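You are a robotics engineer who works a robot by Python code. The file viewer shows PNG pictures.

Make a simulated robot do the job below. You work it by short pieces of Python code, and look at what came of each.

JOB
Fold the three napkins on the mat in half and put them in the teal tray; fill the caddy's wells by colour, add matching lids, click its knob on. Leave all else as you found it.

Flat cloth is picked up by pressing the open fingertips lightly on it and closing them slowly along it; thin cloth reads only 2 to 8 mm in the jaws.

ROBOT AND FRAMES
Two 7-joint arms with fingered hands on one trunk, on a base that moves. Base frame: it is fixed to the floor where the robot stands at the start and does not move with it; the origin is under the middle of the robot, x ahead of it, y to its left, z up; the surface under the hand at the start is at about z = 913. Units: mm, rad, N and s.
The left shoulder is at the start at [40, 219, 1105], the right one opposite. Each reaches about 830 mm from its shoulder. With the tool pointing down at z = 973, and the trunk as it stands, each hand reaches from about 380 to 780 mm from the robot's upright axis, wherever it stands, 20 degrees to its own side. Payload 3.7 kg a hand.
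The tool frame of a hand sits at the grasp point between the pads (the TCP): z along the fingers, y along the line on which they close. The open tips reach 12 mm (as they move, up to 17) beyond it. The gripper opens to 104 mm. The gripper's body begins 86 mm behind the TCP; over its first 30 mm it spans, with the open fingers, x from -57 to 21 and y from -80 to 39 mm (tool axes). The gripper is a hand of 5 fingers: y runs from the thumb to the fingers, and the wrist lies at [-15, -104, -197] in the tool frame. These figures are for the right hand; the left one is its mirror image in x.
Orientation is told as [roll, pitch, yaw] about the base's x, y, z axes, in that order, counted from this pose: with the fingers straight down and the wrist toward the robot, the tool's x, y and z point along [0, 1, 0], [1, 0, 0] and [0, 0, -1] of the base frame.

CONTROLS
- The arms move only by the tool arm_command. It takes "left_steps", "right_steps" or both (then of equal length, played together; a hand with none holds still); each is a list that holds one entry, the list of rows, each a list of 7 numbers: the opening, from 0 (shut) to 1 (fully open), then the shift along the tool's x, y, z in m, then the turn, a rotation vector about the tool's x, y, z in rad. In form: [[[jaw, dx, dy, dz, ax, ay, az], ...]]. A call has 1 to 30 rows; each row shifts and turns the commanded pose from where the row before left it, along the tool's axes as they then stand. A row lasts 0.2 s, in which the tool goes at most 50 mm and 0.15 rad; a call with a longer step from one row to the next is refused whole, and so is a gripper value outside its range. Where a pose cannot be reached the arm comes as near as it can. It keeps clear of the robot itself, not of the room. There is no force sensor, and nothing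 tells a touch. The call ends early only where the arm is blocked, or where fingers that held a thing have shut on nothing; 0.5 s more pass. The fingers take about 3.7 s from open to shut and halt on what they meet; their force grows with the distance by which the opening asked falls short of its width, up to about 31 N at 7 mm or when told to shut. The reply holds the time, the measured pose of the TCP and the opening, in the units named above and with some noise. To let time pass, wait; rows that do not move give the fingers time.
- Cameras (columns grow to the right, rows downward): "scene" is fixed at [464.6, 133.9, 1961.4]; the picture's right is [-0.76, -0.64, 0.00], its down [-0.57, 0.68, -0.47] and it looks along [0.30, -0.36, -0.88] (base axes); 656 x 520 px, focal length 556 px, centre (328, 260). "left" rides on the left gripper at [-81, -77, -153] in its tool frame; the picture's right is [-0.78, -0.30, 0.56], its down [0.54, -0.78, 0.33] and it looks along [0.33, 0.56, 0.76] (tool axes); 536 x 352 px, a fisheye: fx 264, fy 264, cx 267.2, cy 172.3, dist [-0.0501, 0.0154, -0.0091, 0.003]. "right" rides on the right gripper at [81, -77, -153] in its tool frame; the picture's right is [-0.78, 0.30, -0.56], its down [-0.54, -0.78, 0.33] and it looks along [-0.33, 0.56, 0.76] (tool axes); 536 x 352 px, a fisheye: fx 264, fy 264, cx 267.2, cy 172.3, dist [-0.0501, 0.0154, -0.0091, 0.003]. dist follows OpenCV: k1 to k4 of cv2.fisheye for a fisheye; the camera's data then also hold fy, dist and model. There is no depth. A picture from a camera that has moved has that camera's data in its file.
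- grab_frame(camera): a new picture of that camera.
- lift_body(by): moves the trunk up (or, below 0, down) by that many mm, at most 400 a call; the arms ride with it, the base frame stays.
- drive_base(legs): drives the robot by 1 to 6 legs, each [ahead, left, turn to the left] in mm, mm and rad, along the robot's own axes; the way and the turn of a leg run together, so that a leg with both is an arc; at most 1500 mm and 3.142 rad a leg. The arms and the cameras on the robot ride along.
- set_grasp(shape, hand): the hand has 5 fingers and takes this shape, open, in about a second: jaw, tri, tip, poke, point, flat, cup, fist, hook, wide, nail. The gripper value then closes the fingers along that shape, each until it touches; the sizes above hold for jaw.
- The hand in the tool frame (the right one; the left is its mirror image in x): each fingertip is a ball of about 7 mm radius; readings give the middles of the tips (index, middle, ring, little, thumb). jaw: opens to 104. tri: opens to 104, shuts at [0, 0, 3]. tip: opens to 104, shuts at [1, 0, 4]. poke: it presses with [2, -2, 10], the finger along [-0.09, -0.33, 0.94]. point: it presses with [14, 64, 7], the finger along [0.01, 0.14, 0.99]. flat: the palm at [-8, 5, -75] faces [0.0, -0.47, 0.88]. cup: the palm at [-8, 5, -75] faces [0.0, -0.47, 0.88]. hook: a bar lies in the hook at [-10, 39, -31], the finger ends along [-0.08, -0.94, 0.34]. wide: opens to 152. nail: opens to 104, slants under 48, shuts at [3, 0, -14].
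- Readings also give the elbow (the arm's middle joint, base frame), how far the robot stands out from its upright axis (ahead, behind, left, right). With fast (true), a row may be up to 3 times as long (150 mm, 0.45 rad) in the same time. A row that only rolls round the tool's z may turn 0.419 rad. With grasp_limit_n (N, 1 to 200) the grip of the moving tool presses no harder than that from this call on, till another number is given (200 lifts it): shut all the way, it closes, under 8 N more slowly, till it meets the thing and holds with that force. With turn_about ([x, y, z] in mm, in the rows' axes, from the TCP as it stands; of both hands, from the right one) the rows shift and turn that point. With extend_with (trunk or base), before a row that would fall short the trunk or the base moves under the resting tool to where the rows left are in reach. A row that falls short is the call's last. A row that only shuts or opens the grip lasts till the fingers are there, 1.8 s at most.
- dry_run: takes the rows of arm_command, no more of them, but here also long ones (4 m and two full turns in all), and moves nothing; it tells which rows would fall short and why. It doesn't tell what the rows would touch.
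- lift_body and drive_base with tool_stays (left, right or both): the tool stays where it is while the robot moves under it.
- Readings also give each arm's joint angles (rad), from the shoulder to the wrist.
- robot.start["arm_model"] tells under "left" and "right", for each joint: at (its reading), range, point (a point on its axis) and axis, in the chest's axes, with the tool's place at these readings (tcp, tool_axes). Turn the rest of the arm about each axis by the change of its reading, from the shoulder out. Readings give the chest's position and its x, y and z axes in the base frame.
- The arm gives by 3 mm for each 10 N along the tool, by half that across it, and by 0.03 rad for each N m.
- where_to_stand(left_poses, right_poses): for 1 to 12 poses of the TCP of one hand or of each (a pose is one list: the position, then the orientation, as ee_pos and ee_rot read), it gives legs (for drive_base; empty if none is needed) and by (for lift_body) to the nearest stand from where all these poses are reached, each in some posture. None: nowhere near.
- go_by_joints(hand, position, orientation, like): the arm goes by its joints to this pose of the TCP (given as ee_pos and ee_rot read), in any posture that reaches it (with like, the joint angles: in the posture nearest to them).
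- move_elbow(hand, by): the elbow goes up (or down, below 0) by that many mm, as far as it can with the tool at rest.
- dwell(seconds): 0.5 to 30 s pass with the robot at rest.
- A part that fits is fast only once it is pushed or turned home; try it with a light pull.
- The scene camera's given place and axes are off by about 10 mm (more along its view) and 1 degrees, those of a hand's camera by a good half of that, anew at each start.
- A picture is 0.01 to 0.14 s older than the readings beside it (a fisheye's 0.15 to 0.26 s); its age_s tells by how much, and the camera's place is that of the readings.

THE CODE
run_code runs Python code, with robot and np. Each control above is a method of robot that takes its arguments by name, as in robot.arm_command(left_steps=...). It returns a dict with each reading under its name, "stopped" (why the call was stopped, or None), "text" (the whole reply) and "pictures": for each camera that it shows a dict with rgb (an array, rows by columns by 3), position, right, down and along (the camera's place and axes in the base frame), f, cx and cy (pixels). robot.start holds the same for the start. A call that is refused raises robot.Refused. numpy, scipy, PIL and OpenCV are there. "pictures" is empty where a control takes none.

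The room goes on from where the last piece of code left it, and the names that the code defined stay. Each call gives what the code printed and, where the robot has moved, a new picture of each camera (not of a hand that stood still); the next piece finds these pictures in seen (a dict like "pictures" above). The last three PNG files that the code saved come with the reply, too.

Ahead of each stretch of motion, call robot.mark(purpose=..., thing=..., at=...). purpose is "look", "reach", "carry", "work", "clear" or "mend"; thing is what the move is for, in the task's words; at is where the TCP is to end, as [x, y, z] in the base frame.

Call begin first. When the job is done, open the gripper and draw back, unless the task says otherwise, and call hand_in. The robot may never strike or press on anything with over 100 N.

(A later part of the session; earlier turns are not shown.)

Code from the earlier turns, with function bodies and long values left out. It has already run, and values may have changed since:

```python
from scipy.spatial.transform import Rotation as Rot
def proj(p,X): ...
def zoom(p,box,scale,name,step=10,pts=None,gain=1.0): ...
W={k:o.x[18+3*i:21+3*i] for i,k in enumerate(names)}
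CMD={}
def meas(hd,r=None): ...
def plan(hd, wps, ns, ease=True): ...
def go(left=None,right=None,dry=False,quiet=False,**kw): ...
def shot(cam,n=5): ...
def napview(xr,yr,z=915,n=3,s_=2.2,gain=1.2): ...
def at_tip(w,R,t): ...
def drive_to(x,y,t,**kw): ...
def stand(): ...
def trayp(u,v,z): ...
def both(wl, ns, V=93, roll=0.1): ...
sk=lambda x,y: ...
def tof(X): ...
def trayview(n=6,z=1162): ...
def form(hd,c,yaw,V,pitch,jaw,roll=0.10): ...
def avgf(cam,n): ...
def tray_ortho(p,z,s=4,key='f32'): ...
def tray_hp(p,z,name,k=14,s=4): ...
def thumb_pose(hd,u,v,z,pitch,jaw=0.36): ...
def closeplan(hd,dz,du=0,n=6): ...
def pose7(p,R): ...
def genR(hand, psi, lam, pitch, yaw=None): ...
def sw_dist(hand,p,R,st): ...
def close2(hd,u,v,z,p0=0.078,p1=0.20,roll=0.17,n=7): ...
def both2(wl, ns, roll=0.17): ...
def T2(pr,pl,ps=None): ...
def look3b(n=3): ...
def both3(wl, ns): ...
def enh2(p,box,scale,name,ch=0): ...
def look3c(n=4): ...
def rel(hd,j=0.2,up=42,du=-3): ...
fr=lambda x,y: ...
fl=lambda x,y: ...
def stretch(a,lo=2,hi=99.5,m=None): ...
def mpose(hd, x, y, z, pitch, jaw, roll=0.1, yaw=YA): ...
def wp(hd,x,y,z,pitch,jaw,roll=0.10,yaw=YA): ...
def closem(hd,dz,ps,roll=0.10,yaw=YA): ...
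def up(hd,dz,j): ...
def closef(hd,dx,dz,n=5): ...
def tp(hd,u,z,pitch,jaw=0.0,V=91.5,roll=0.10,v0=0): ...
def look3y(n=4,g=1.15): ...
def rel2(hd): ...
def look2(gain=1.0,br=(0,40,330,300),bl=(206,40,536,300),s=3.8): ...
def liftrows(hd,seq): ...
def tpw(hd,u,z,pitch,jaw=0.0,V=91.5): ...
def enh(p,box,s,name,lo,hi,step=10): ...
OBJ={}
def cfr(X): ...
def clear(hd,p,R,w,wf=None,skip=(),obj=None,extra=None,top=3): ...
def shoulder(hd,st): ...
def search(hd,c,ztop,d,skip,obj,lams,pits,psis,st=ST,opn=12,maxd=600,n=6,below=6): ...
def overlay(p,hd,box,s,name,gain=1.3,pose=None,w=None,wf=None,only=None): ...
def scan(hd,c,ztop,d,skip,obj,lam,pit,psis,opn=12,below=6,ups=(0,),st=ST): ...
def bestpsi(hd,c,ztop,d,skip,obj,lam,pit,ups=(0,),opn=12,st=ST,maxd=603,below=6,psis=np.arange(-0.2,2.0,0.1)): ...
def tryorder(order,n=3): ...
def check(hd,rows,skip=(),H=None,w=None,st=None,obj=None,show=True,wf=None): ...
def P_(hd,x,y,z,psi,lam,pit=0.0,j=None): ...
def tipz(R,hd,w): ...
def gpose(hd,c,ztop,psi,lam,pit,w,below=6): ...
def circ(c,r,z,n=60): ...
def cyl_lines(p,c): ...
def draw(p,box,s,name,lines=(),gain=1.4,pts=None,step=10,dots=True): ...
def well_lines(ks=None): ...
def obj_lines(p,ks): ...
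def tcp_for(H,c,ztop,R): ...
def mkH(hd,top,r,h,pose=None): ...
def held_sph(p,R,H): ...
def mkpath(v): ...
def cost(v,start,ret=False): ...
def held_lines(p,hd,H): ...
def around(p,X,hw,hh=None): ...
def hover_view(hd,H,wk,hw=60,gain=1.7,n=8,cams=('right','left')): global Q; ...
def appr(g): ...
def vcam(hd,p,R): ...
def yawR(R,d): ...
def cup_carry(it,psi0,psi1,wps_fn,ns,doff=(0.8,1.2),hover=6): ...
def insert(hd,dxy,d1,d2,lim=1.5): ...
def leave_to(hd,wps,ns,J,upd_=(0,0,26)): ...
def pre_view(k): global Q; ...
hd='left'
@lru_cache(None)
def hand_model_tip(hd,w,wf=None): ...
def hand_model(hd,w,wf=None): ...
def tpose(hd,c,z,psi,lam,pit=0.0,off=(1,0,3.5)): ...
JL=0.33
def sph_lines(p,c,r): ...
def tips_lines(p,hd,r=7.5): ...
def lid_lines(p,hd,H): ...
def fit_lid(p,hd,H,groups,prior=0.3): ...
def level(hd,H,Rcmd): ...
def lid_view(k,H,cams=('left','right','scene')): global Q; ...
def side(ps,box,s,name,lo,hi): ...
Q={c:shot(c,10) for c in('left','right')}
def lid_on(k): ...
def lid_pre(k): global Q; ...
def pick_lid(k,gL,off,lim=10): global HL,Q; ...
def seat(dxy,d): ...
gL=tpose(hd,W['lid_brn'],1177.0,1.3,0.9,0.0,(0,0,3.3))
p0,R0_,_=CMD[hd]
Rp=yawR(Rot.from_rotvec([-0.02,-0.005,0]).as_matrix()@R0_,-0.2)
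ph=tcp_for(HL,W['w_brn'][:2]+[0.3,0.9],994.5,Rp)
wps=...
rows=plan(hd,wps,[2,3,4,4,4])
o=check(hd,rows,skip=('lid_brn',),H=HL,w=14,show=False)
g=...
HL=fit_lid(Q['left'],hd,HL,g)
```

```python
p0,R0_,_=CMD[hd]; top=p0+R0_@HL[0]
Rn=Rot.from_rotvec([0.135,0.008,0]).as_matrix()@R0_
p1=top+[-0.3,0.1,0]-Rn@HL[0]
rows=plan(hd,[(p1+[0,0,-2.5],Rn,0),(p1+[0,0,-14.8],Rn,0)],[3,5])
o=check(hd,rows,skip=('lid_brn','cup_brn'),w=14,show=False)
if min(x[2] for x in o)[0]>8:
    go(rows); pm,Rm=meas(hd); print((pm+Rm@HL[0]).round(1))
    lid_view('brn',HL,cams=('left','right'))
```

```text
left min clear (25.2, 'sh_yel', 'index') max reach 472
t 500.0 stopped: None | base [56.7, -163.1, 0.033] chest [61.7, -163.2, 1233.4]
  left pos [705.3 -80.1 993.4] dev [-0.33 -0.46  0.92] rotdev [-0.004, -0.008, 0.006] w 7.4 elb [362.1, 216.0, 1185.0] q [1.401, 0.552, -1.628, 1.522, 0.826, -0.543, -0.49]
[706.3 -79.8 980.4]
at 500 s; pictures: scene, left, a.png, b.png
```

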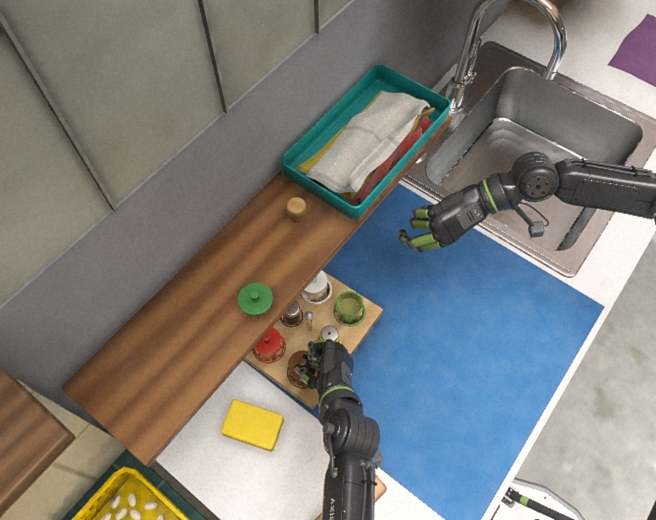

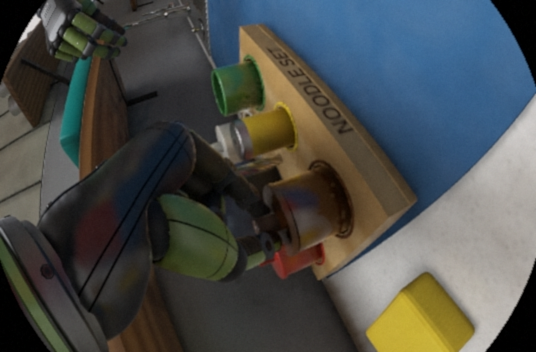

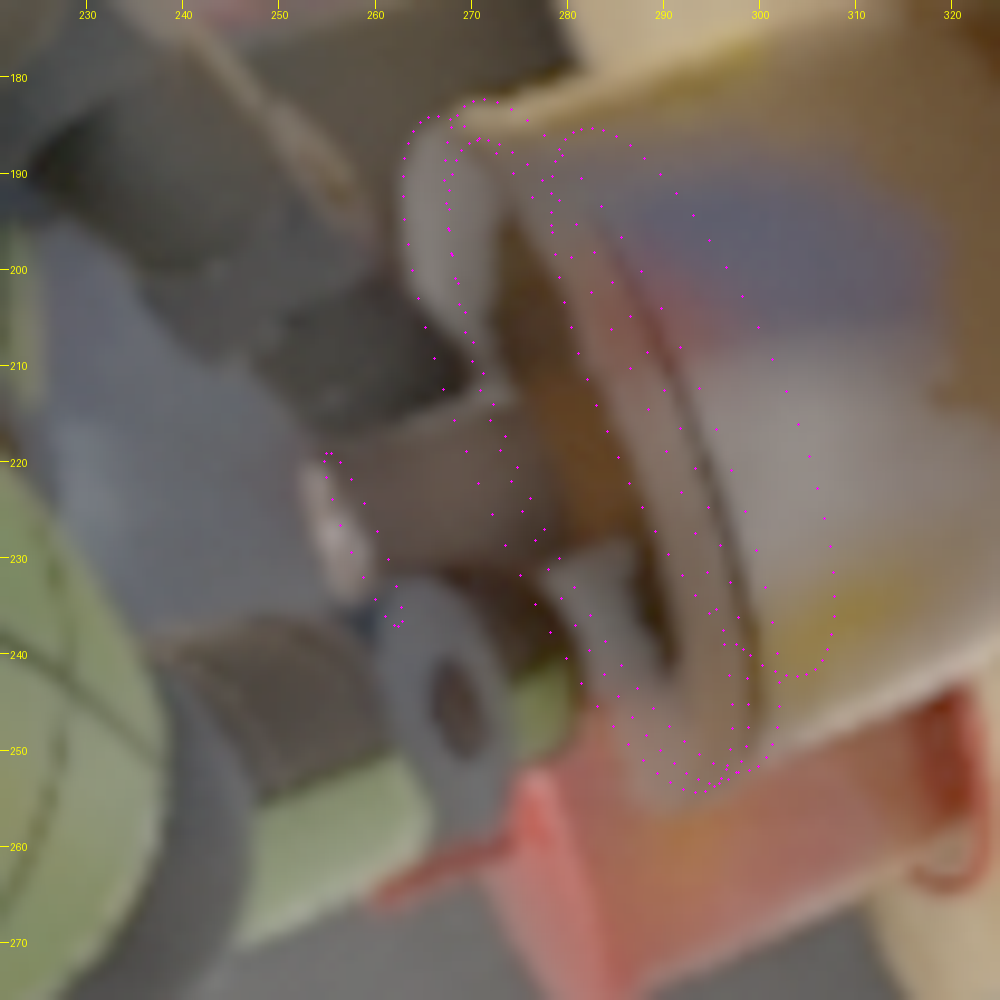

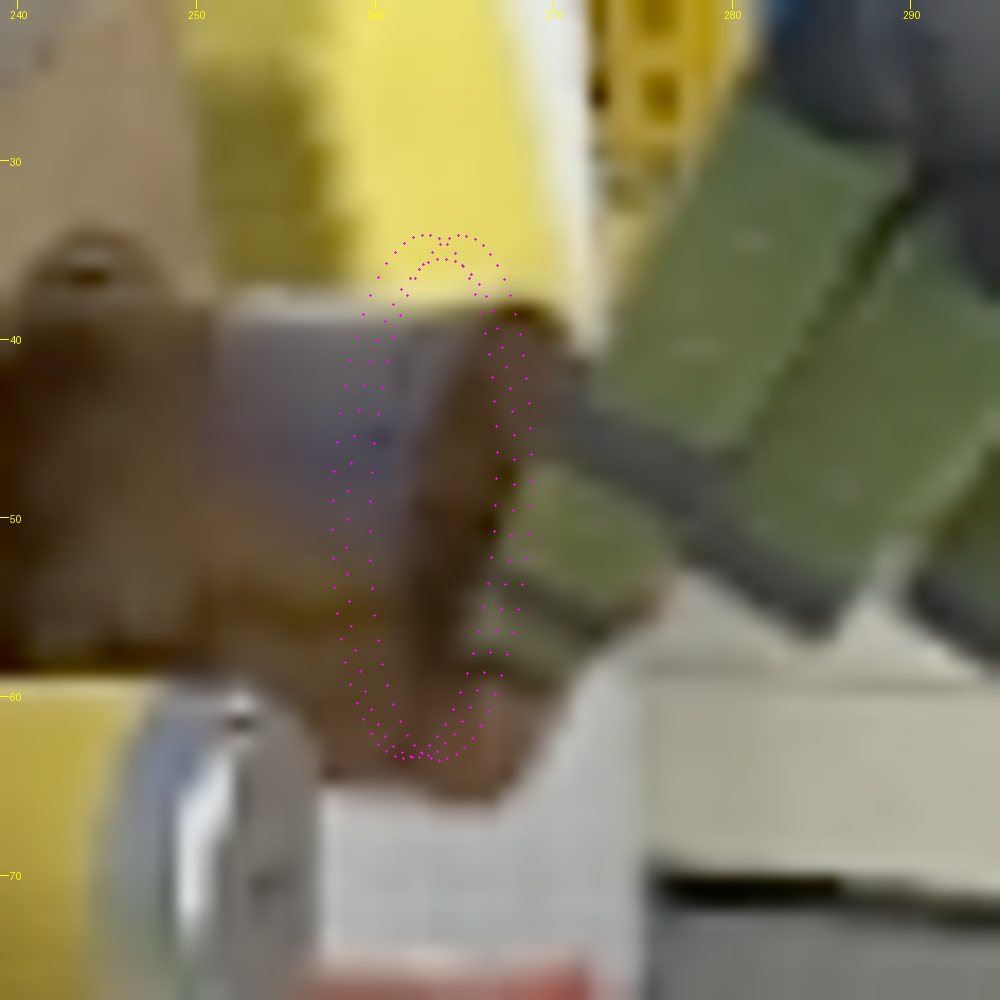

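```python
lid_on('brn')
p3,R3,_=CMD[hd]
gL=tpose(hd,W['lid_grn'],1177.0,1.25,0.9,0.0,(0,0,3.3))
preL=gL[0]+appr(gL)*22+[0,0,14]
wps=[(p3+[-1,0,14],R3,0.3),(p3+[-10,-2,48],R3,JL),(np.array([692,-88,1135.]),gL[1],JL),(np.array([718,-90,1196.]),gL[1],JL),(preL,gL[1],JL)]
rows=leave_to(hd,wps,[2,2,4,3,4],0.22)
assert min(x[2] for x in check(hd,rows,show=False)[3:])[0]>10
robot.mark(purpose='clear',thing='brown lid',at=(p3+[-10,-2,48]).tolist())
go(rows[:5],quiet=True)
Qw={c:shot(c,8) for c in('left','right')}
robot.mark(purpose='reach',thing='green lid',at=gL[0].tolist())
go(rows[5:])
lid_pre('grn')
zoom(Qw['left'],(290,130,420,290),6,'c.png',step=10,gain=1.9)
```

```text
left min clear (-0.8, 'lid_brn', 'index') max reach 517
[(-0.8, 'lid_brn', 'index'), (5.9, 'lid_brn', 'index'), (12.1, 'lid_brn', 'index'), (25.4, 'lid_brn', 'index'), (44.6, 'lid_brn', 'index'), (54.3, 'shelf', 'little'), (49.9, 'shelf', 'index'), (40.0, 'shelf', 'index'), (34.7, 'shelf', 'index'), (31.5, 'shelf', 'index'), (32.3, 'shelf', 'index'), (28.1, 'shelf', 'index'), (24.1, 'lid_grn', 'index'), (17.1, 'lid_grn', 'index'), (15.2, 'lid_grn', 'index')]
left min clear (-2.9, 'lid_brn', 'index') max reach 517
t 504.7 stopped: None | base [56.7, -163.1, 0.033] chest [62.1, -163.7, 1232.6]
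  left pos [ 765.3  -80.3 1192.8] dev [-0.92 -0.91 -0.25] rotdev [0.004, -0.009, 0.002] w 32.5 elb [384.8, 172.1, 1271.0] q [1.688, 0.398, -1.445, 1.281, 1.072, -0.833, -0.499]
at 505 s; pictures: scene, left, a.png, b.png, c.png
```

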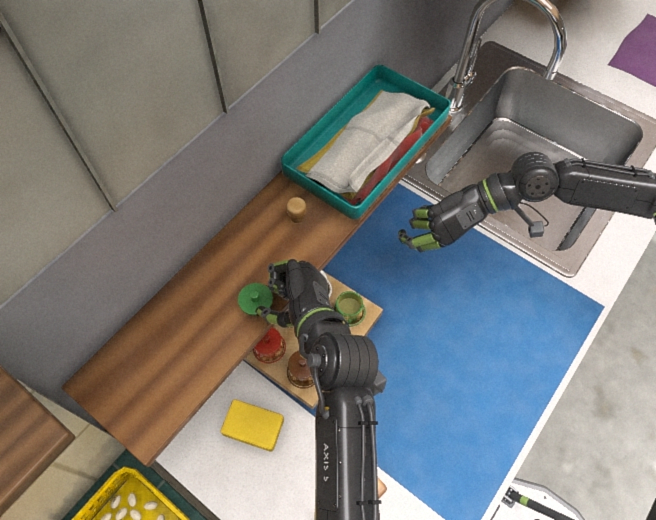

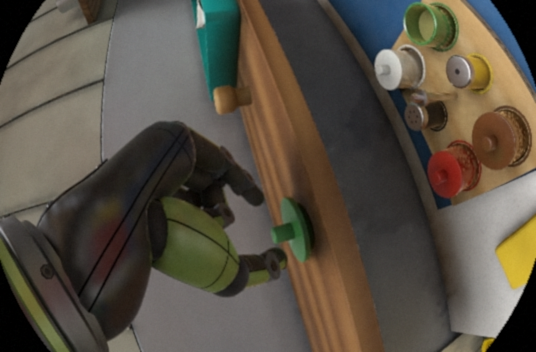

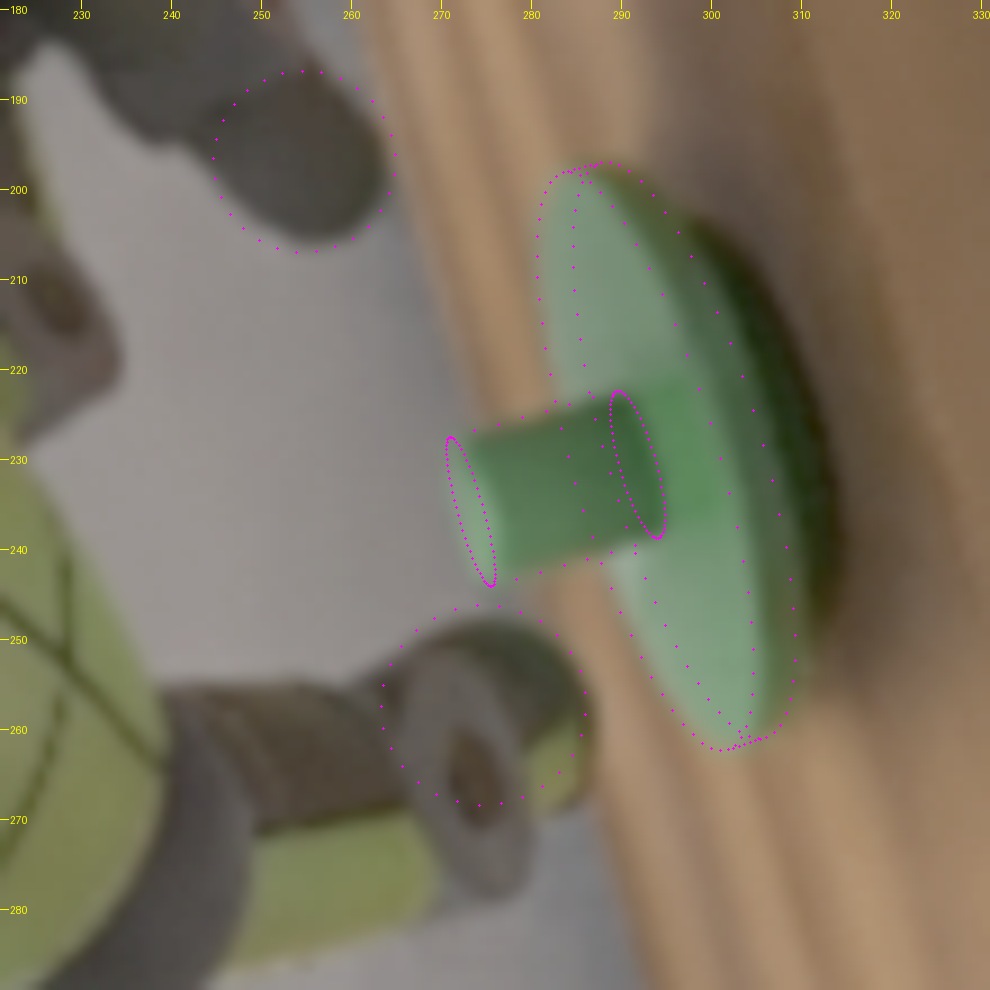

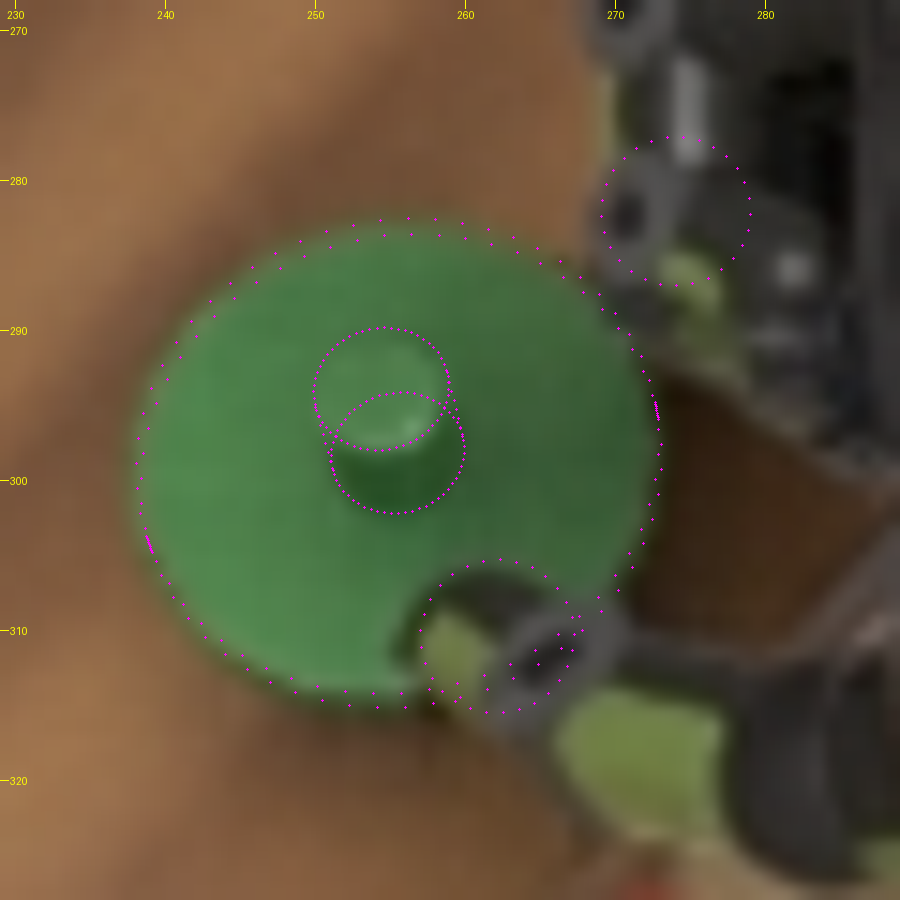

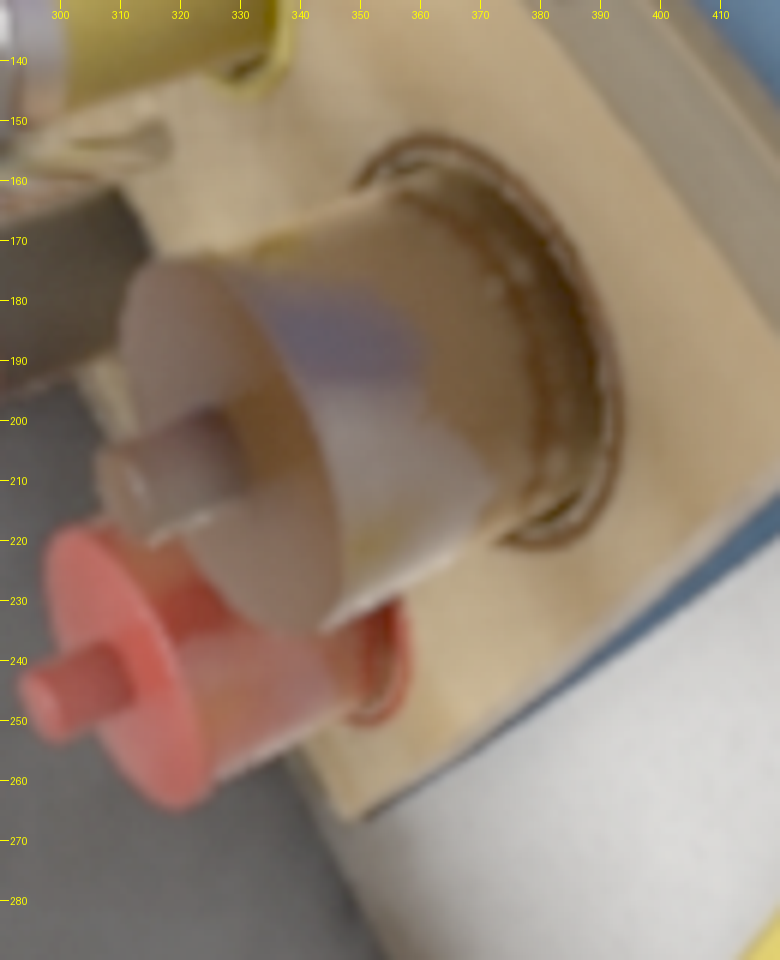

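```python
pick_lid('grn',gL,[0.7,0.5,0.0],lim=8)
```

```text
t 508.1 stopped: None | base [56.7, -163.1, 0.033] chest [62.3, -163.8, 1232.8]
  left pos [ 786.8  -71.6 1178.5] dev [-0.7  -0.5  -0.55] rotdev [0.004, -0.009, 0.002] w 9.1 elb [389.1, 164.1, 1266.0] q [1.672, 0.37, -1.471, 1.175, 1.119, -0.766, -0.576]
[[-1.6, 9.8, 3.4], [8.8, -3.4, -54.5], [24.2, -7.1, -62.8], [36.3, -6.2, -68.0], [-0.2, -15.0, 3.0]]
[-6.76 -0.2   8.9 ]
t 509.1 stopped: None | base [56.7, -163.1, 0.033] chest [62.2, -163.8, 1232.8]
  left pos [ 780.5  -73.7 1195.4] dev [-1.   -0.6   0.35] rotdev [-0.002, -0.002, 0.001] w 9.6 elb [387.1, 164.9, 1273.9] q [1.698, 0.374, -1.456, 1.189, 1.141, -0.803, -0.578]
[[-1.6, 9.8, 3.4], [8.8, -3.4, -54.5], [24.9, -4.2, -61.8], [36.8, -7.9, -67.4], [-0.2, -15.0, 3.0]]
at 509 s; pictures: scene, left, a.png, b.png
```

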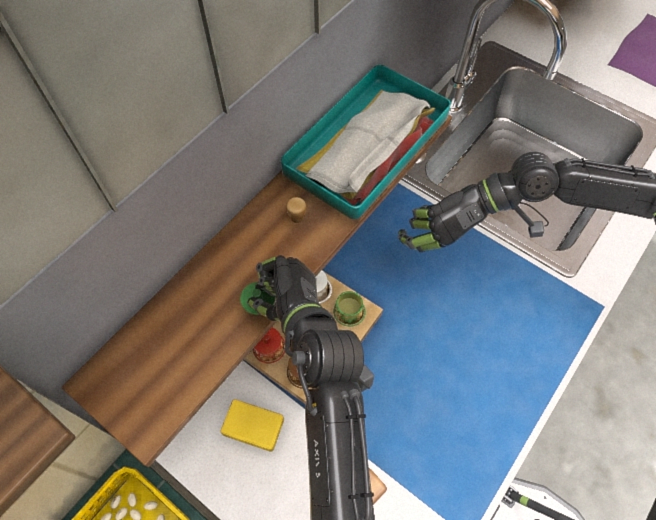

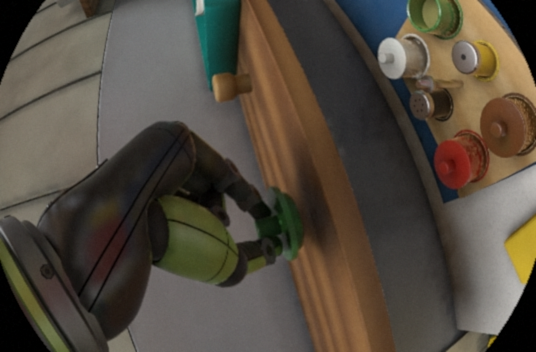

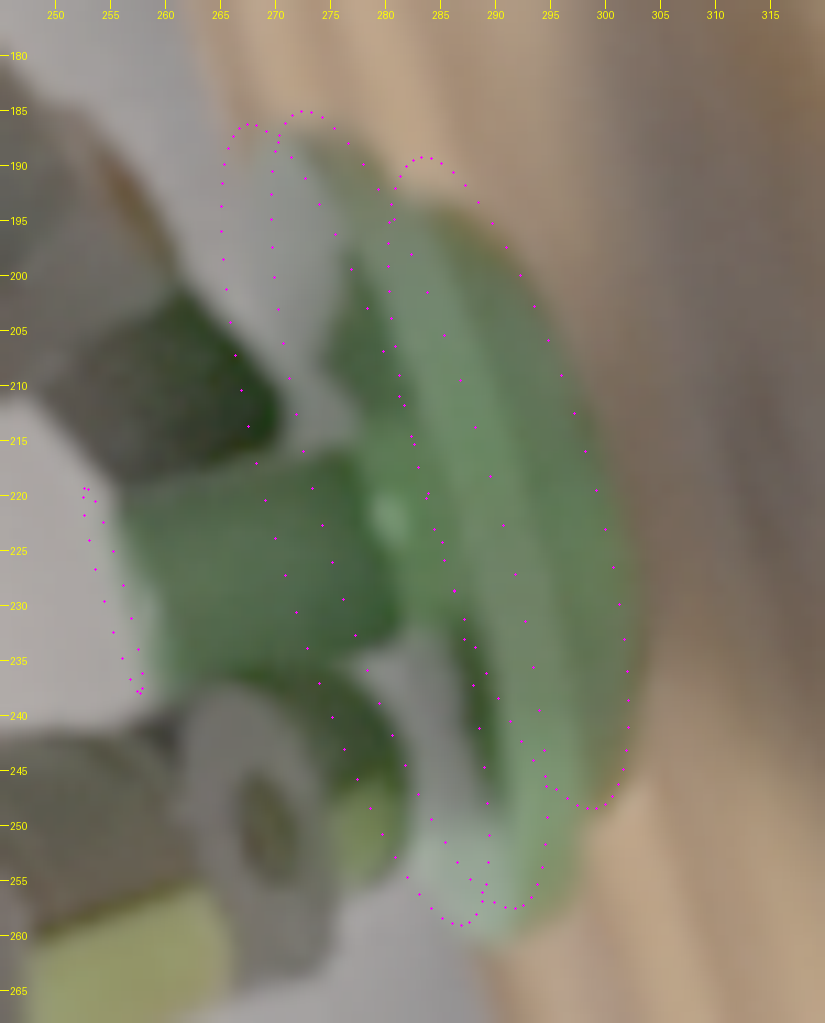

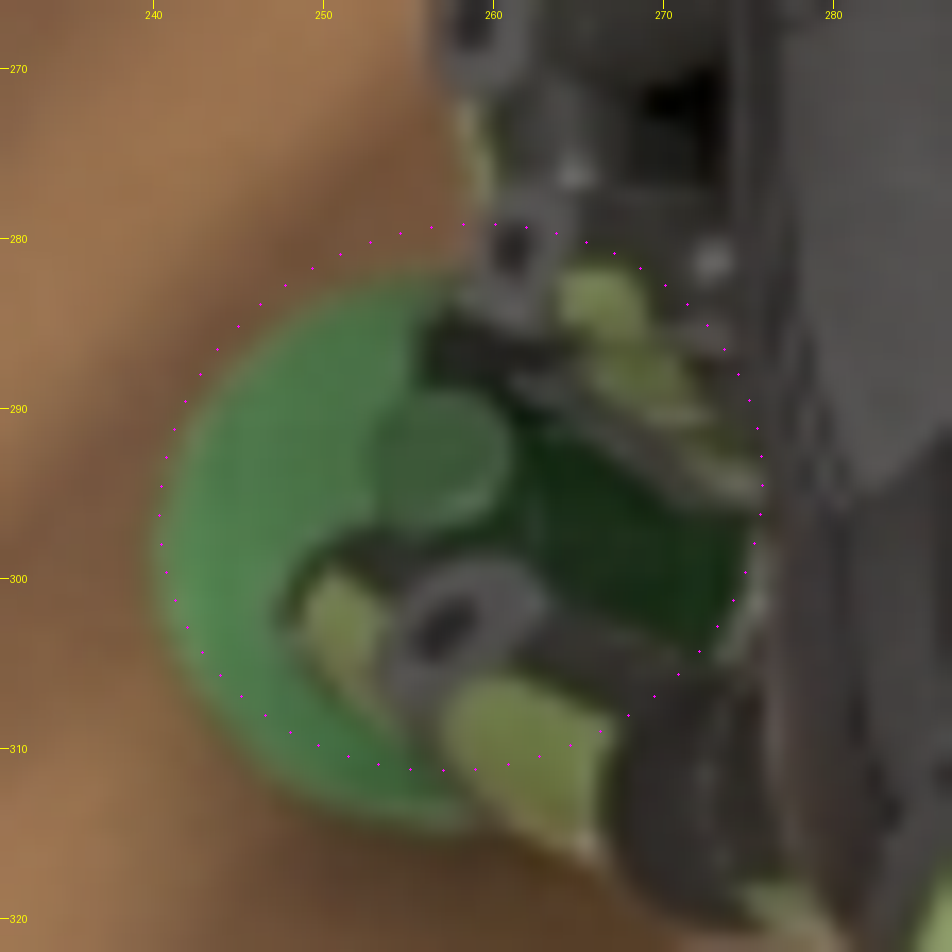

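```python
g=[((0,26.7),[(270,187.3),(289.8,261.3),(267.3,195),(283,255),(277.5,197),(282.5,210),(287,226),(290.3,240),(291.7,252)]),((-3.6,26.7),[(275,186),(281,192),(298,250),(297,257)])]
HL=fit_lid(Q['left'],hd,HL,g)
pm,Rm=meas(hd); HL=(HL[0]+Rm.T@np.array([-1.2,0.2,0]),)+HL[1:]
p0,R0_,_=CMD[hd]; Rp=R0_
ph=tcp_for(HL,np.array([717.2,-229.0])+[0,0.8],994.8,Rp)
wps=[(np.array([738,-90,1200.]),R0_,0),(np.array([698,-122,1182.]),R0_,0),(np.array([692,-180,1110.]),Rp,0),(ph+[-5,6,30],Rp,0),(ph,Rp,0)]
rows=plan(hd,wps,[2,3,4,4,4])
o=check(hd,rows,skip=('lid_grn',),H=HL,w=14,show=False); print([x[2] for x in o])
if min(x[2] for x in o[:-3])[0]>10:
    go(rows)
    pm,Rm=meas(hd); print((pm+Rm@HL[0]).round(1),(Rm@HL[4]).round(3),W['w_grn'])
    lid_view('grn',HL)
```

```text
shift [-0.8  1.6 -1.2] axis [0.02 0.   1.  ] res [-0.5 -0.6 -0.1 -0.5 -0.1  0.2  0.6  0.3  0.2 -0.6 -0.3 -0.8 -0.6 -0.6]
left min clear (6.7, 'cup_grn', 'held') max reach 520
[(17.2, 'shelf', 'held'), (19.7, 'shelf', 'held'), (18.2, 'shelf', 'held'), (16.6, 'shelf', 'held'), (19.8, 'shelf', 'held'), (23.5, 'shelf', 'held'), (26.2, 'shelf', 'held'), (30.9, 'shelf', 'held'), (43.9, 'shelf', 'held'), (55.5, 'shelf', 'little'), (50.5, 'shelf', 'little'), (49.2, 'sh_yel', 'held'), (36.7, 'cup_grn', 'held'), (26.0, 'cup_grn', 'held'), (16.4, 'cup_grn', 'held'), (9.4, 'cup_grn', 'held'), (6.7, 'cup_grn', 'held')]
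t 512.9 stopped: None | base [56.7, -163.1, 0.033] chest [62.2, -164.6, 1233.7]
  left pos [ 716.9 -231.7 1006. ] dev [ 0.2  -0.58 -0.79] rotdev [0.002, -0.006, 0.001] w 7.5 elb [403.1, 74.0, 1174.8] q [1.386, 0.08, -1.604, 1.251, 0.456, -0.815, 0.068]
[ 717.5 -228.8  994. ] [0.01 0.   1.  ] [ 718.67 -228.09  941.29]
at 513 s; pictures: scene, left, a.png, b.png, c.png
```

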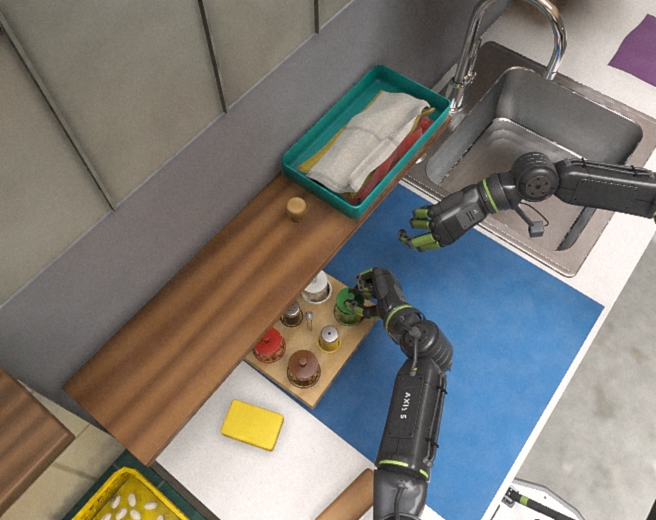

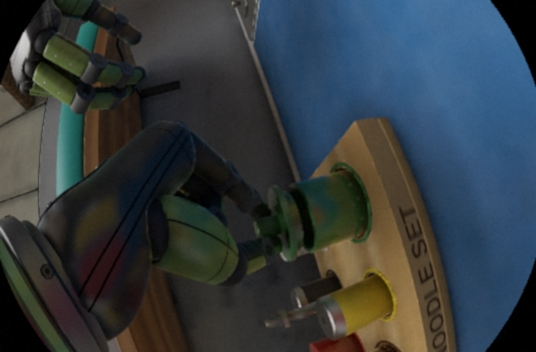

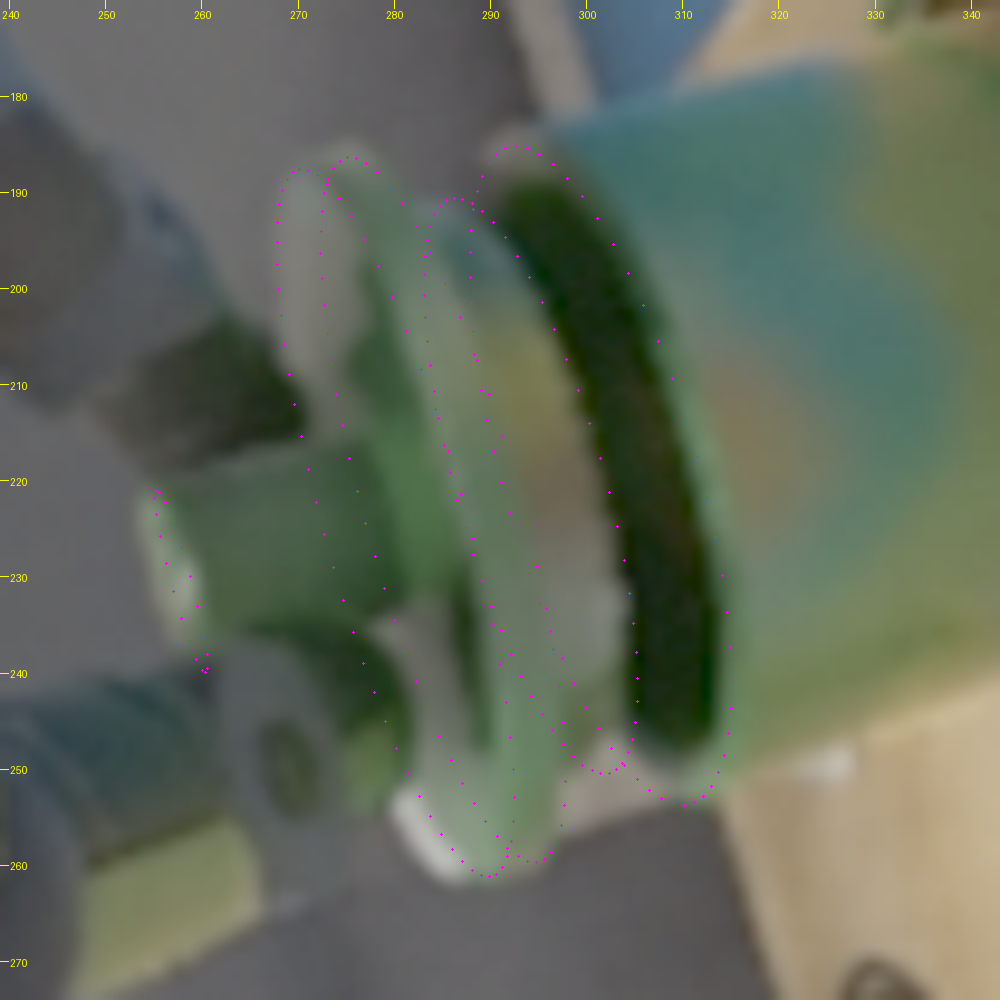

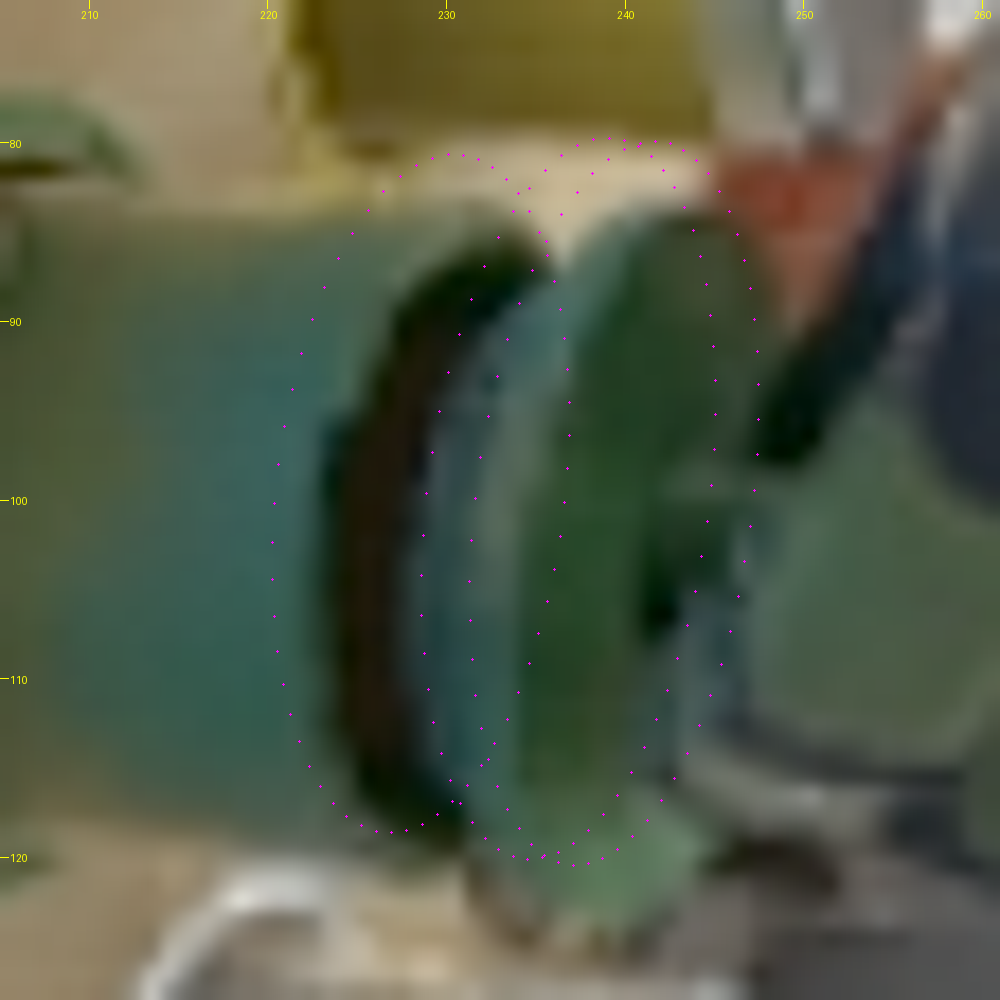

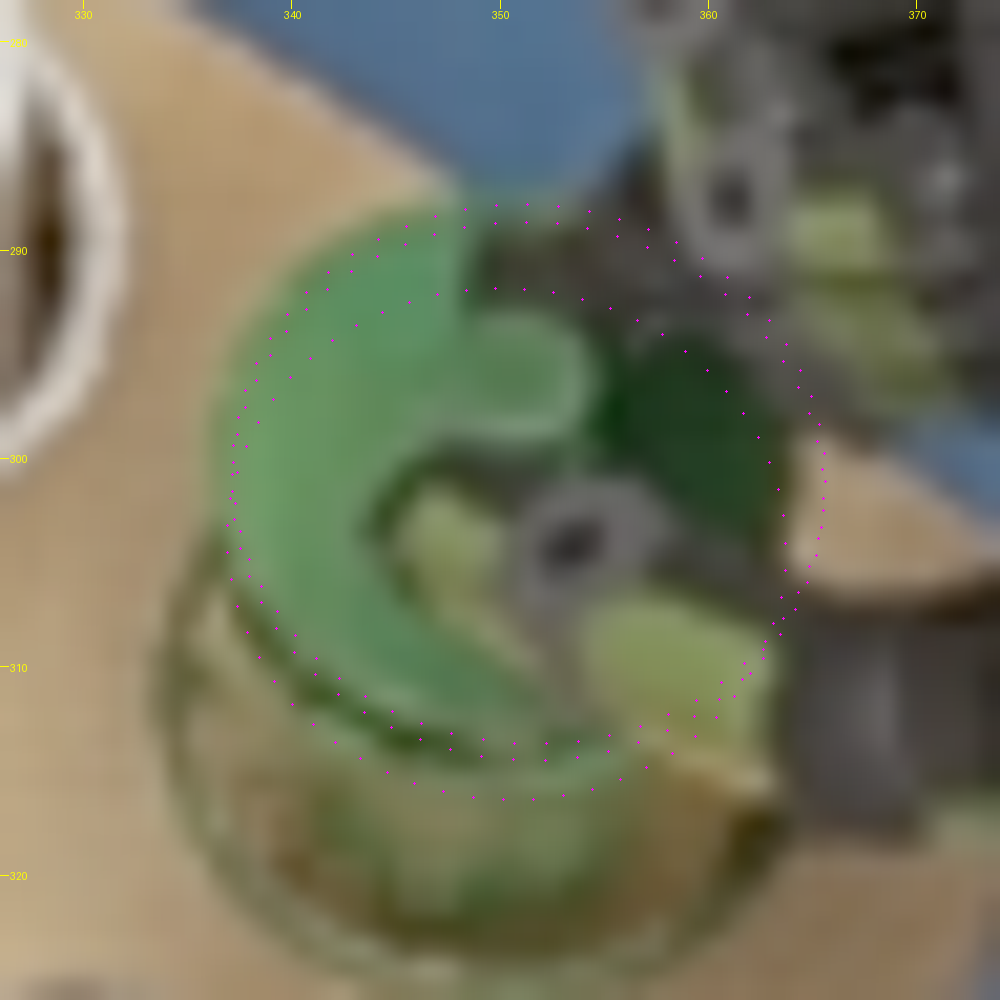

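```python
seat((-0.4,0.3),15.8)
pm,Rm=meas(hd); print((pm+Rm@HL[0]).round(1))
lid_view('grn',HL,cams=('left','right'))
```

```text
t 514.8 stopped: None | base [56.8, -163.1, 0.033] chest [61.9, -164.4, 1233.6]
  left pos [ 716.5 -231.5  991.8] dev [ 0.2  -0.68  0.81] rotdev [0.001, -0.008, 0.002] w 6.7 elb [401.1, 72.0, 1166.0] q [1.356, 0.075, -1.607, 1.236, 0.417, -0.799, 0.082]
[ 717.1 -228.6  979.8]
at 515 s; pictures: scene, left, a.png, b.png
```

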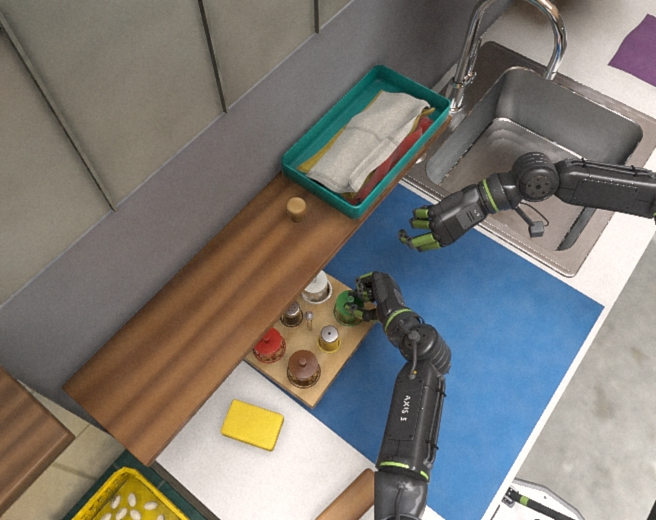

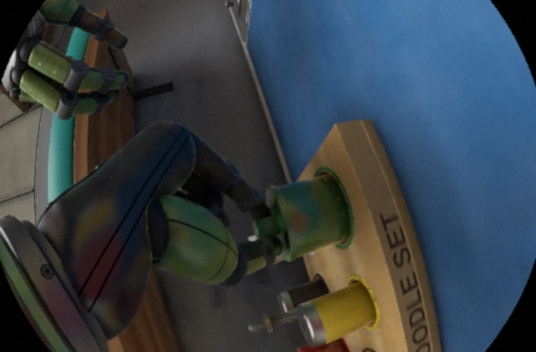

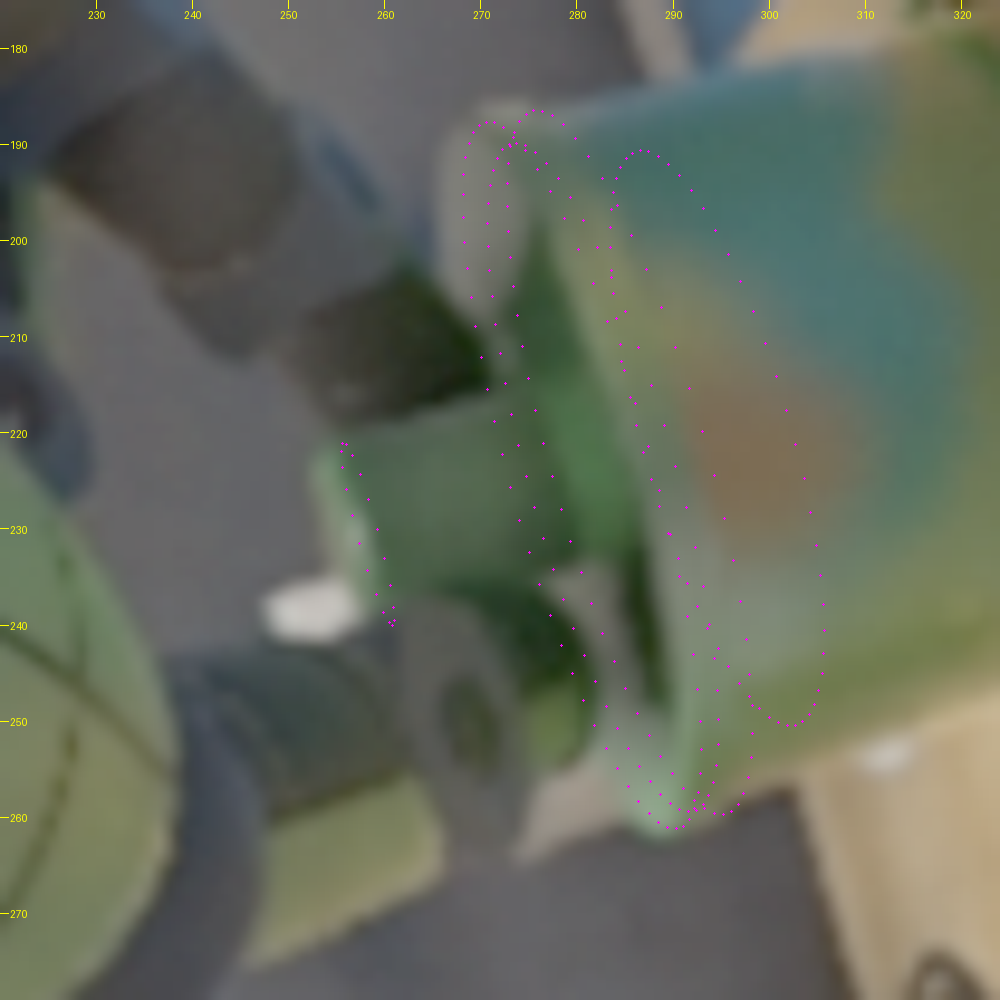

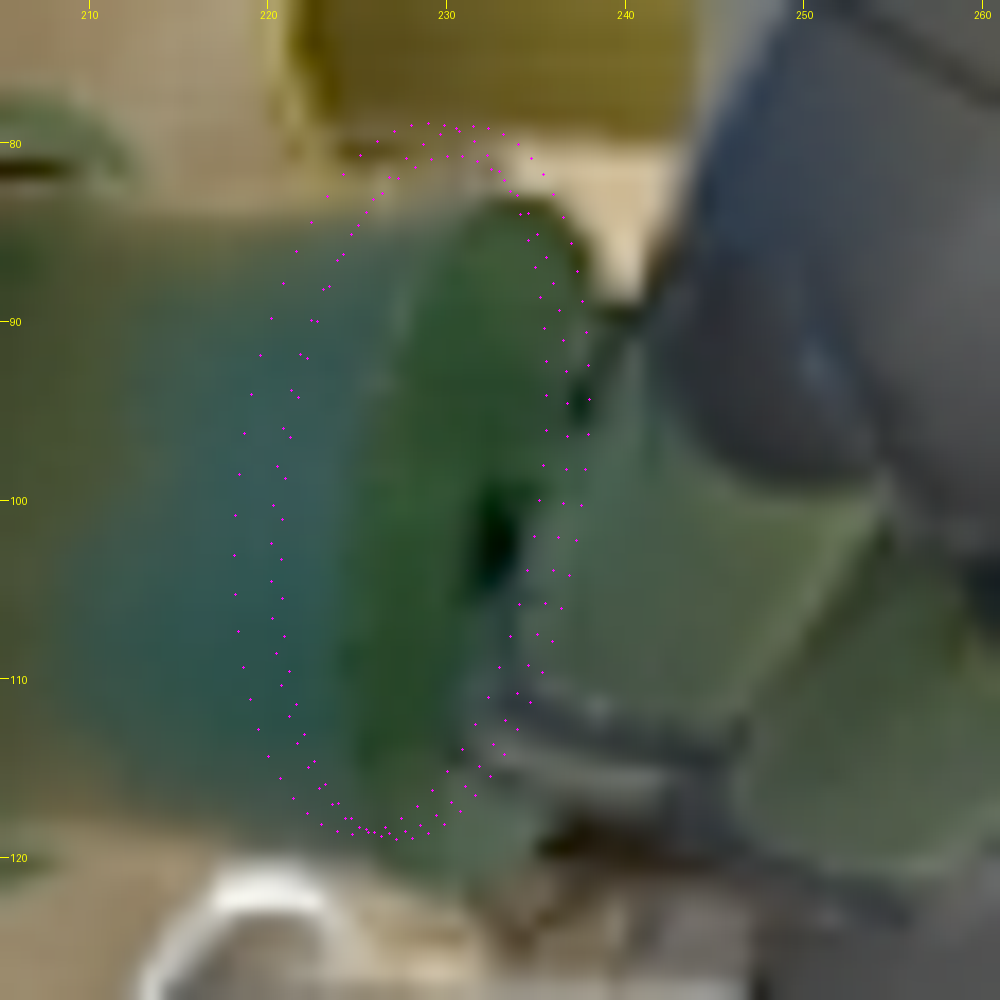

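```python
lid_on('grn')
OBJ['knob']=[(843.0,-226.9,14.2,1173,1195),(843.0,-226.9,9,1157,1173)]
st=stand()
for lam in(0.6,0.7,0.8,0.9):
    print('lam',lam); s='';s2=''
    for psi in(0.9,1.1,1.3,1.5,1.7):
        p,R=tpose('right',W['knob'],1185,psi,lam,0.0,(0,0,3.5)); c=clear('right',p,R,44,None,('knob',),top=1)[0]
        s+=f' {psi}:{c[0]:.0f}({c[1]},{c[2][:6]})/{sw_dist("right",p,R,st):.0f}'
        p,R=tpose('right',(754,-150),1030,psi,lam,0.0,(0,0,3.5)); c=min(clear('right',p+[0,0,u],R,w_,None,('post',),top=1)[0] for u,w_ in((-5,28),(0,44),(24,28)))
        s2+=f' {psi}:{c[0]:.0f}({c[1]},{c[2][:6]})/{sw_dist("right",p,R,st):.0f}'
    print('  pick ',s); print('  place',s2)
def cam_at(hd,p,R):
    q=Q[hd]; pm,Rm=q['tcp'][hd]; T=R@Rm.T; o=dict(q); o['position']=p+T@(q['position']-pm)
    for k in('right','down','along'): o[k]=T@q[k]
    return o
for psi,pos in((1.7,(705,-20,1045)),(1.9,(715,-10,1045)),(2.0,(710,-20,1040))):
    p,R,_=P_('left',*pos,psi,0.9); c=cam_at('left',p,R); d=np.array([754,-150,1020])-c['position']
    print(psi,c['position'].round(),proj(c,[754,-150,1020]).round(),np.degrees(np.arctan2(d[1],d[0])).round(),np.linalg.norm(d).round(),clear('left',p,R,34,top=2),round(sw_dist('left',p,R,st)))
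```

```text
lam 0.6
  pick   0.9:15(shelf,index)/620 1.1:12(tray,thumb)/622 1.3:8(tray,thumb)/631 1.5:6(tray,thumb)/646 1.7:4(tray,thumb)/666
  place  0.9:-16(shelf,palm)/546 1.1:-13(shelf,palm)/543 1.3:-9(shelf,little)/547 1.5:-6(shelf,little)/559 1.7:-2(shelf,little)/577
lam 0.7
  pick   0.9:15(shelf,index)/607 1.1:13(tray,thumb)/606 1.3:9(tray,thumb)/613 1.5:6(tray,thumb)/628 1.7:3(tray,thumb)/648
  place  0.9:-11(shelf,palm)/538 1.1:-7(shelf,little)/532 1.3:-2(shelf,little)/534 1.5:1(shelf,little)/543 1.7:5(shelf,little)/560
lam 0.8
  pick   0.9:14(shelf,index)/595 1.1:13(tray,thumb)/591 1.3:9(tray,thumb)/597 1.5:5(tray,thumb)/610 1.7:3(tray,thumb)/631
  place  0.9:-5(shelf,little)/531 1.1:0(shelf,little)/522 1.3:5(shelf,little)/521 1.5:8(shelf,little)/530 1.7:11(shelf,little)/546
lam 0.9
  pick   0.9:14(shelf,index)/583 1.1:14(shelf,index)/578 1.3:9(tray,thumb)/581 1.5:5(tray,thumb)/594 1.7:2(tray,thumb)/614
  place  0.9:2(shelf,little)/526 1.1:7(shelf,little)/514 1.3:12(shelf,little)/511 1.5:15(shelf,little)/518 1.7:17(shelf,little)/533
1.7 [ 547.   67. 1071.] [250. 146.] -46.0 304.0 [(44.6, 'lid_brn', 'index'), (52.6, 'shelf', 'little')] 481
1.9 [ 578.  107. 1071.] [251. 157.] -56.0 316.0 [(44.4, 'shelf', 'little'), (50.9, 'lid_brn', 'index')] 521
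2.0 [ 585.  110. 1066.] [251. 177.] -57.0 313.0 [(41.4, 'lid_brn', 'index'), (51.5, 'shelf', 'little')] 531
at 515 s; pictures: none, as the robot has not moved
```

```python
pL=P_('left',712,35,1045,1.45,0.9,0,0.45); c=cam_at('left',pL[0],pL[1]); d=np.array([754,-150,1020])-c['position']
print(c['position'].round(),proj(c,[754,-150,1020]).round(),np.degrees(np.arctan2(d[1],d[0])).round(),np.linalg.norm(d).round())
p3,R3,_=CMD['left']
rowsL=leave_to('left',[(p3+[-1,0,14],R3,0.3),(p3+[-14,8,45],R3,JL),(np.array([690,-110,1055.]),pL[1],0.4),pL],[2,2,5,7],0.22)
gK=tpose('right',W['knob']+[3.0,-1.5,0],1187,1.1,0.9,0.0,(0,0,3.5)); preK=gK[0]+appr(gK)*45+[0,0,16]
JK=0.44
pr,Rr,jr=CMD['right']
rowsR=[(pr,Rr,jr)]+plan('right',[P_('right',695,-335,1150,1.4,0.88,0,JK),P_('right',715,-245,1215,1.15,0.9,0,JK),(preK,gK[1],JK)],[5,5,6])
print(len(rowsL),len(rowsR),preK)
o=check('right',rowsR,show=False); print([x[2] for x in o])
def hands_gap(rl,rr):
    out=[]
    for (p,R,j),(q,S_,k) in zip(rl,rr):
        A,_=hand_model('left',round(j*104)); B,_=hand_model('right',round(k*104)); X=p+A[:,:3]@R.T; Y=q+B[:,:3]@S_.T
        out.append(round((np.linalg.norm(X[:,None]-Y[None],axis=2)-A[:,3][:,None]-B[:,3][None]).min()))
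    return out
print(hands_gap(rowsL,rowsR))
r=go(rowsL,rowsR,dry=True)
```

```text
[ 538.   80. 1071.] [237.  81.] -47.0 320.0
left min clear (0.0, 'lid_grn', 'index') max reach 521
[(0.0, 'lid_grn', 'index'), (6.8, 'lid_grn', 'thumb'), (12.7, 'lid_grn', 'index'), (22.7, 'lid_grn', 'index'), (31.1, 'lid_grn', 'index'), (36.6, 'lid_grn', 'index'), (46.9, 'lid_grn', 'index'), (52.7, 'lid_brn', 'thumb'), (48.8, 'lid_brn', 'thumb'), (48.9, 'lid_brn', 'thumb'), (44.4, 'lid_brn', 'index'), (43.3, 'lid_brn', 'index'), (47.0, 'lid_brn', 'index'), (47.5, 'shelf', 'little'), (45.3, 'shelf', 'little'), (44.5, 'shelf', 'little')]
17 17 [ 802.63 -208.51 1205.18]
right min clear (26.5, 'tray', 'thumb') max reach 548
[(57.3, 'shelf', 'little'), (57.6, 'shelf', 'little'), (54.5, 'shelf', 'middle'), (46.9, 'shelf', 'middle'), (43.0, 'shelf', 'middle'), (41.5, 'shelf', 'middle'), (39.5, 'shelf', 'middle'), (36.9, 'tray', 'middle'), (36.6, 'tray', 'middle'), (45.4, 'tray', 'middle'), (47.4, 'tray', 'thumb'), (39.7, 'tray', 'thumb'), (29.8, 'tray', 'thumb'), (26.5, 'tray', 'thumb'), (28.4, 'tray', 'thumb'), (29.7, 'knob', 'middle'), (28.0, 'knob', 'middle')]
[61, 58, 49, 39, 32, 35, 48, 64, 81, 95, 107, 121, 139, 158, 176, 188, 193]
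left 17 rows, max step 27.9 0.059
right 17 rows, max step 27.1 0.061
every row is in reach
left fingertips at the last pose, as now bent (base frame): [[717.0, 25.0, 1040.0], [674.0, 31.0, 1084.0], [677.0, 35.0, 1103.0], [679.0, 36.0, 1115.0], [712.0, 49.0, 1042.0]]
right fingertips at the last pose, as now bent (base frame): [[812.0, -184.0, 1196.0], [822.0, -188.0, 1210.0], [774.0, -204.0, 1260.0], [775.0, -206.0, 1272.0], [792.0, -237.0, 1204.0]]
at 515 s; pictures: scene
```

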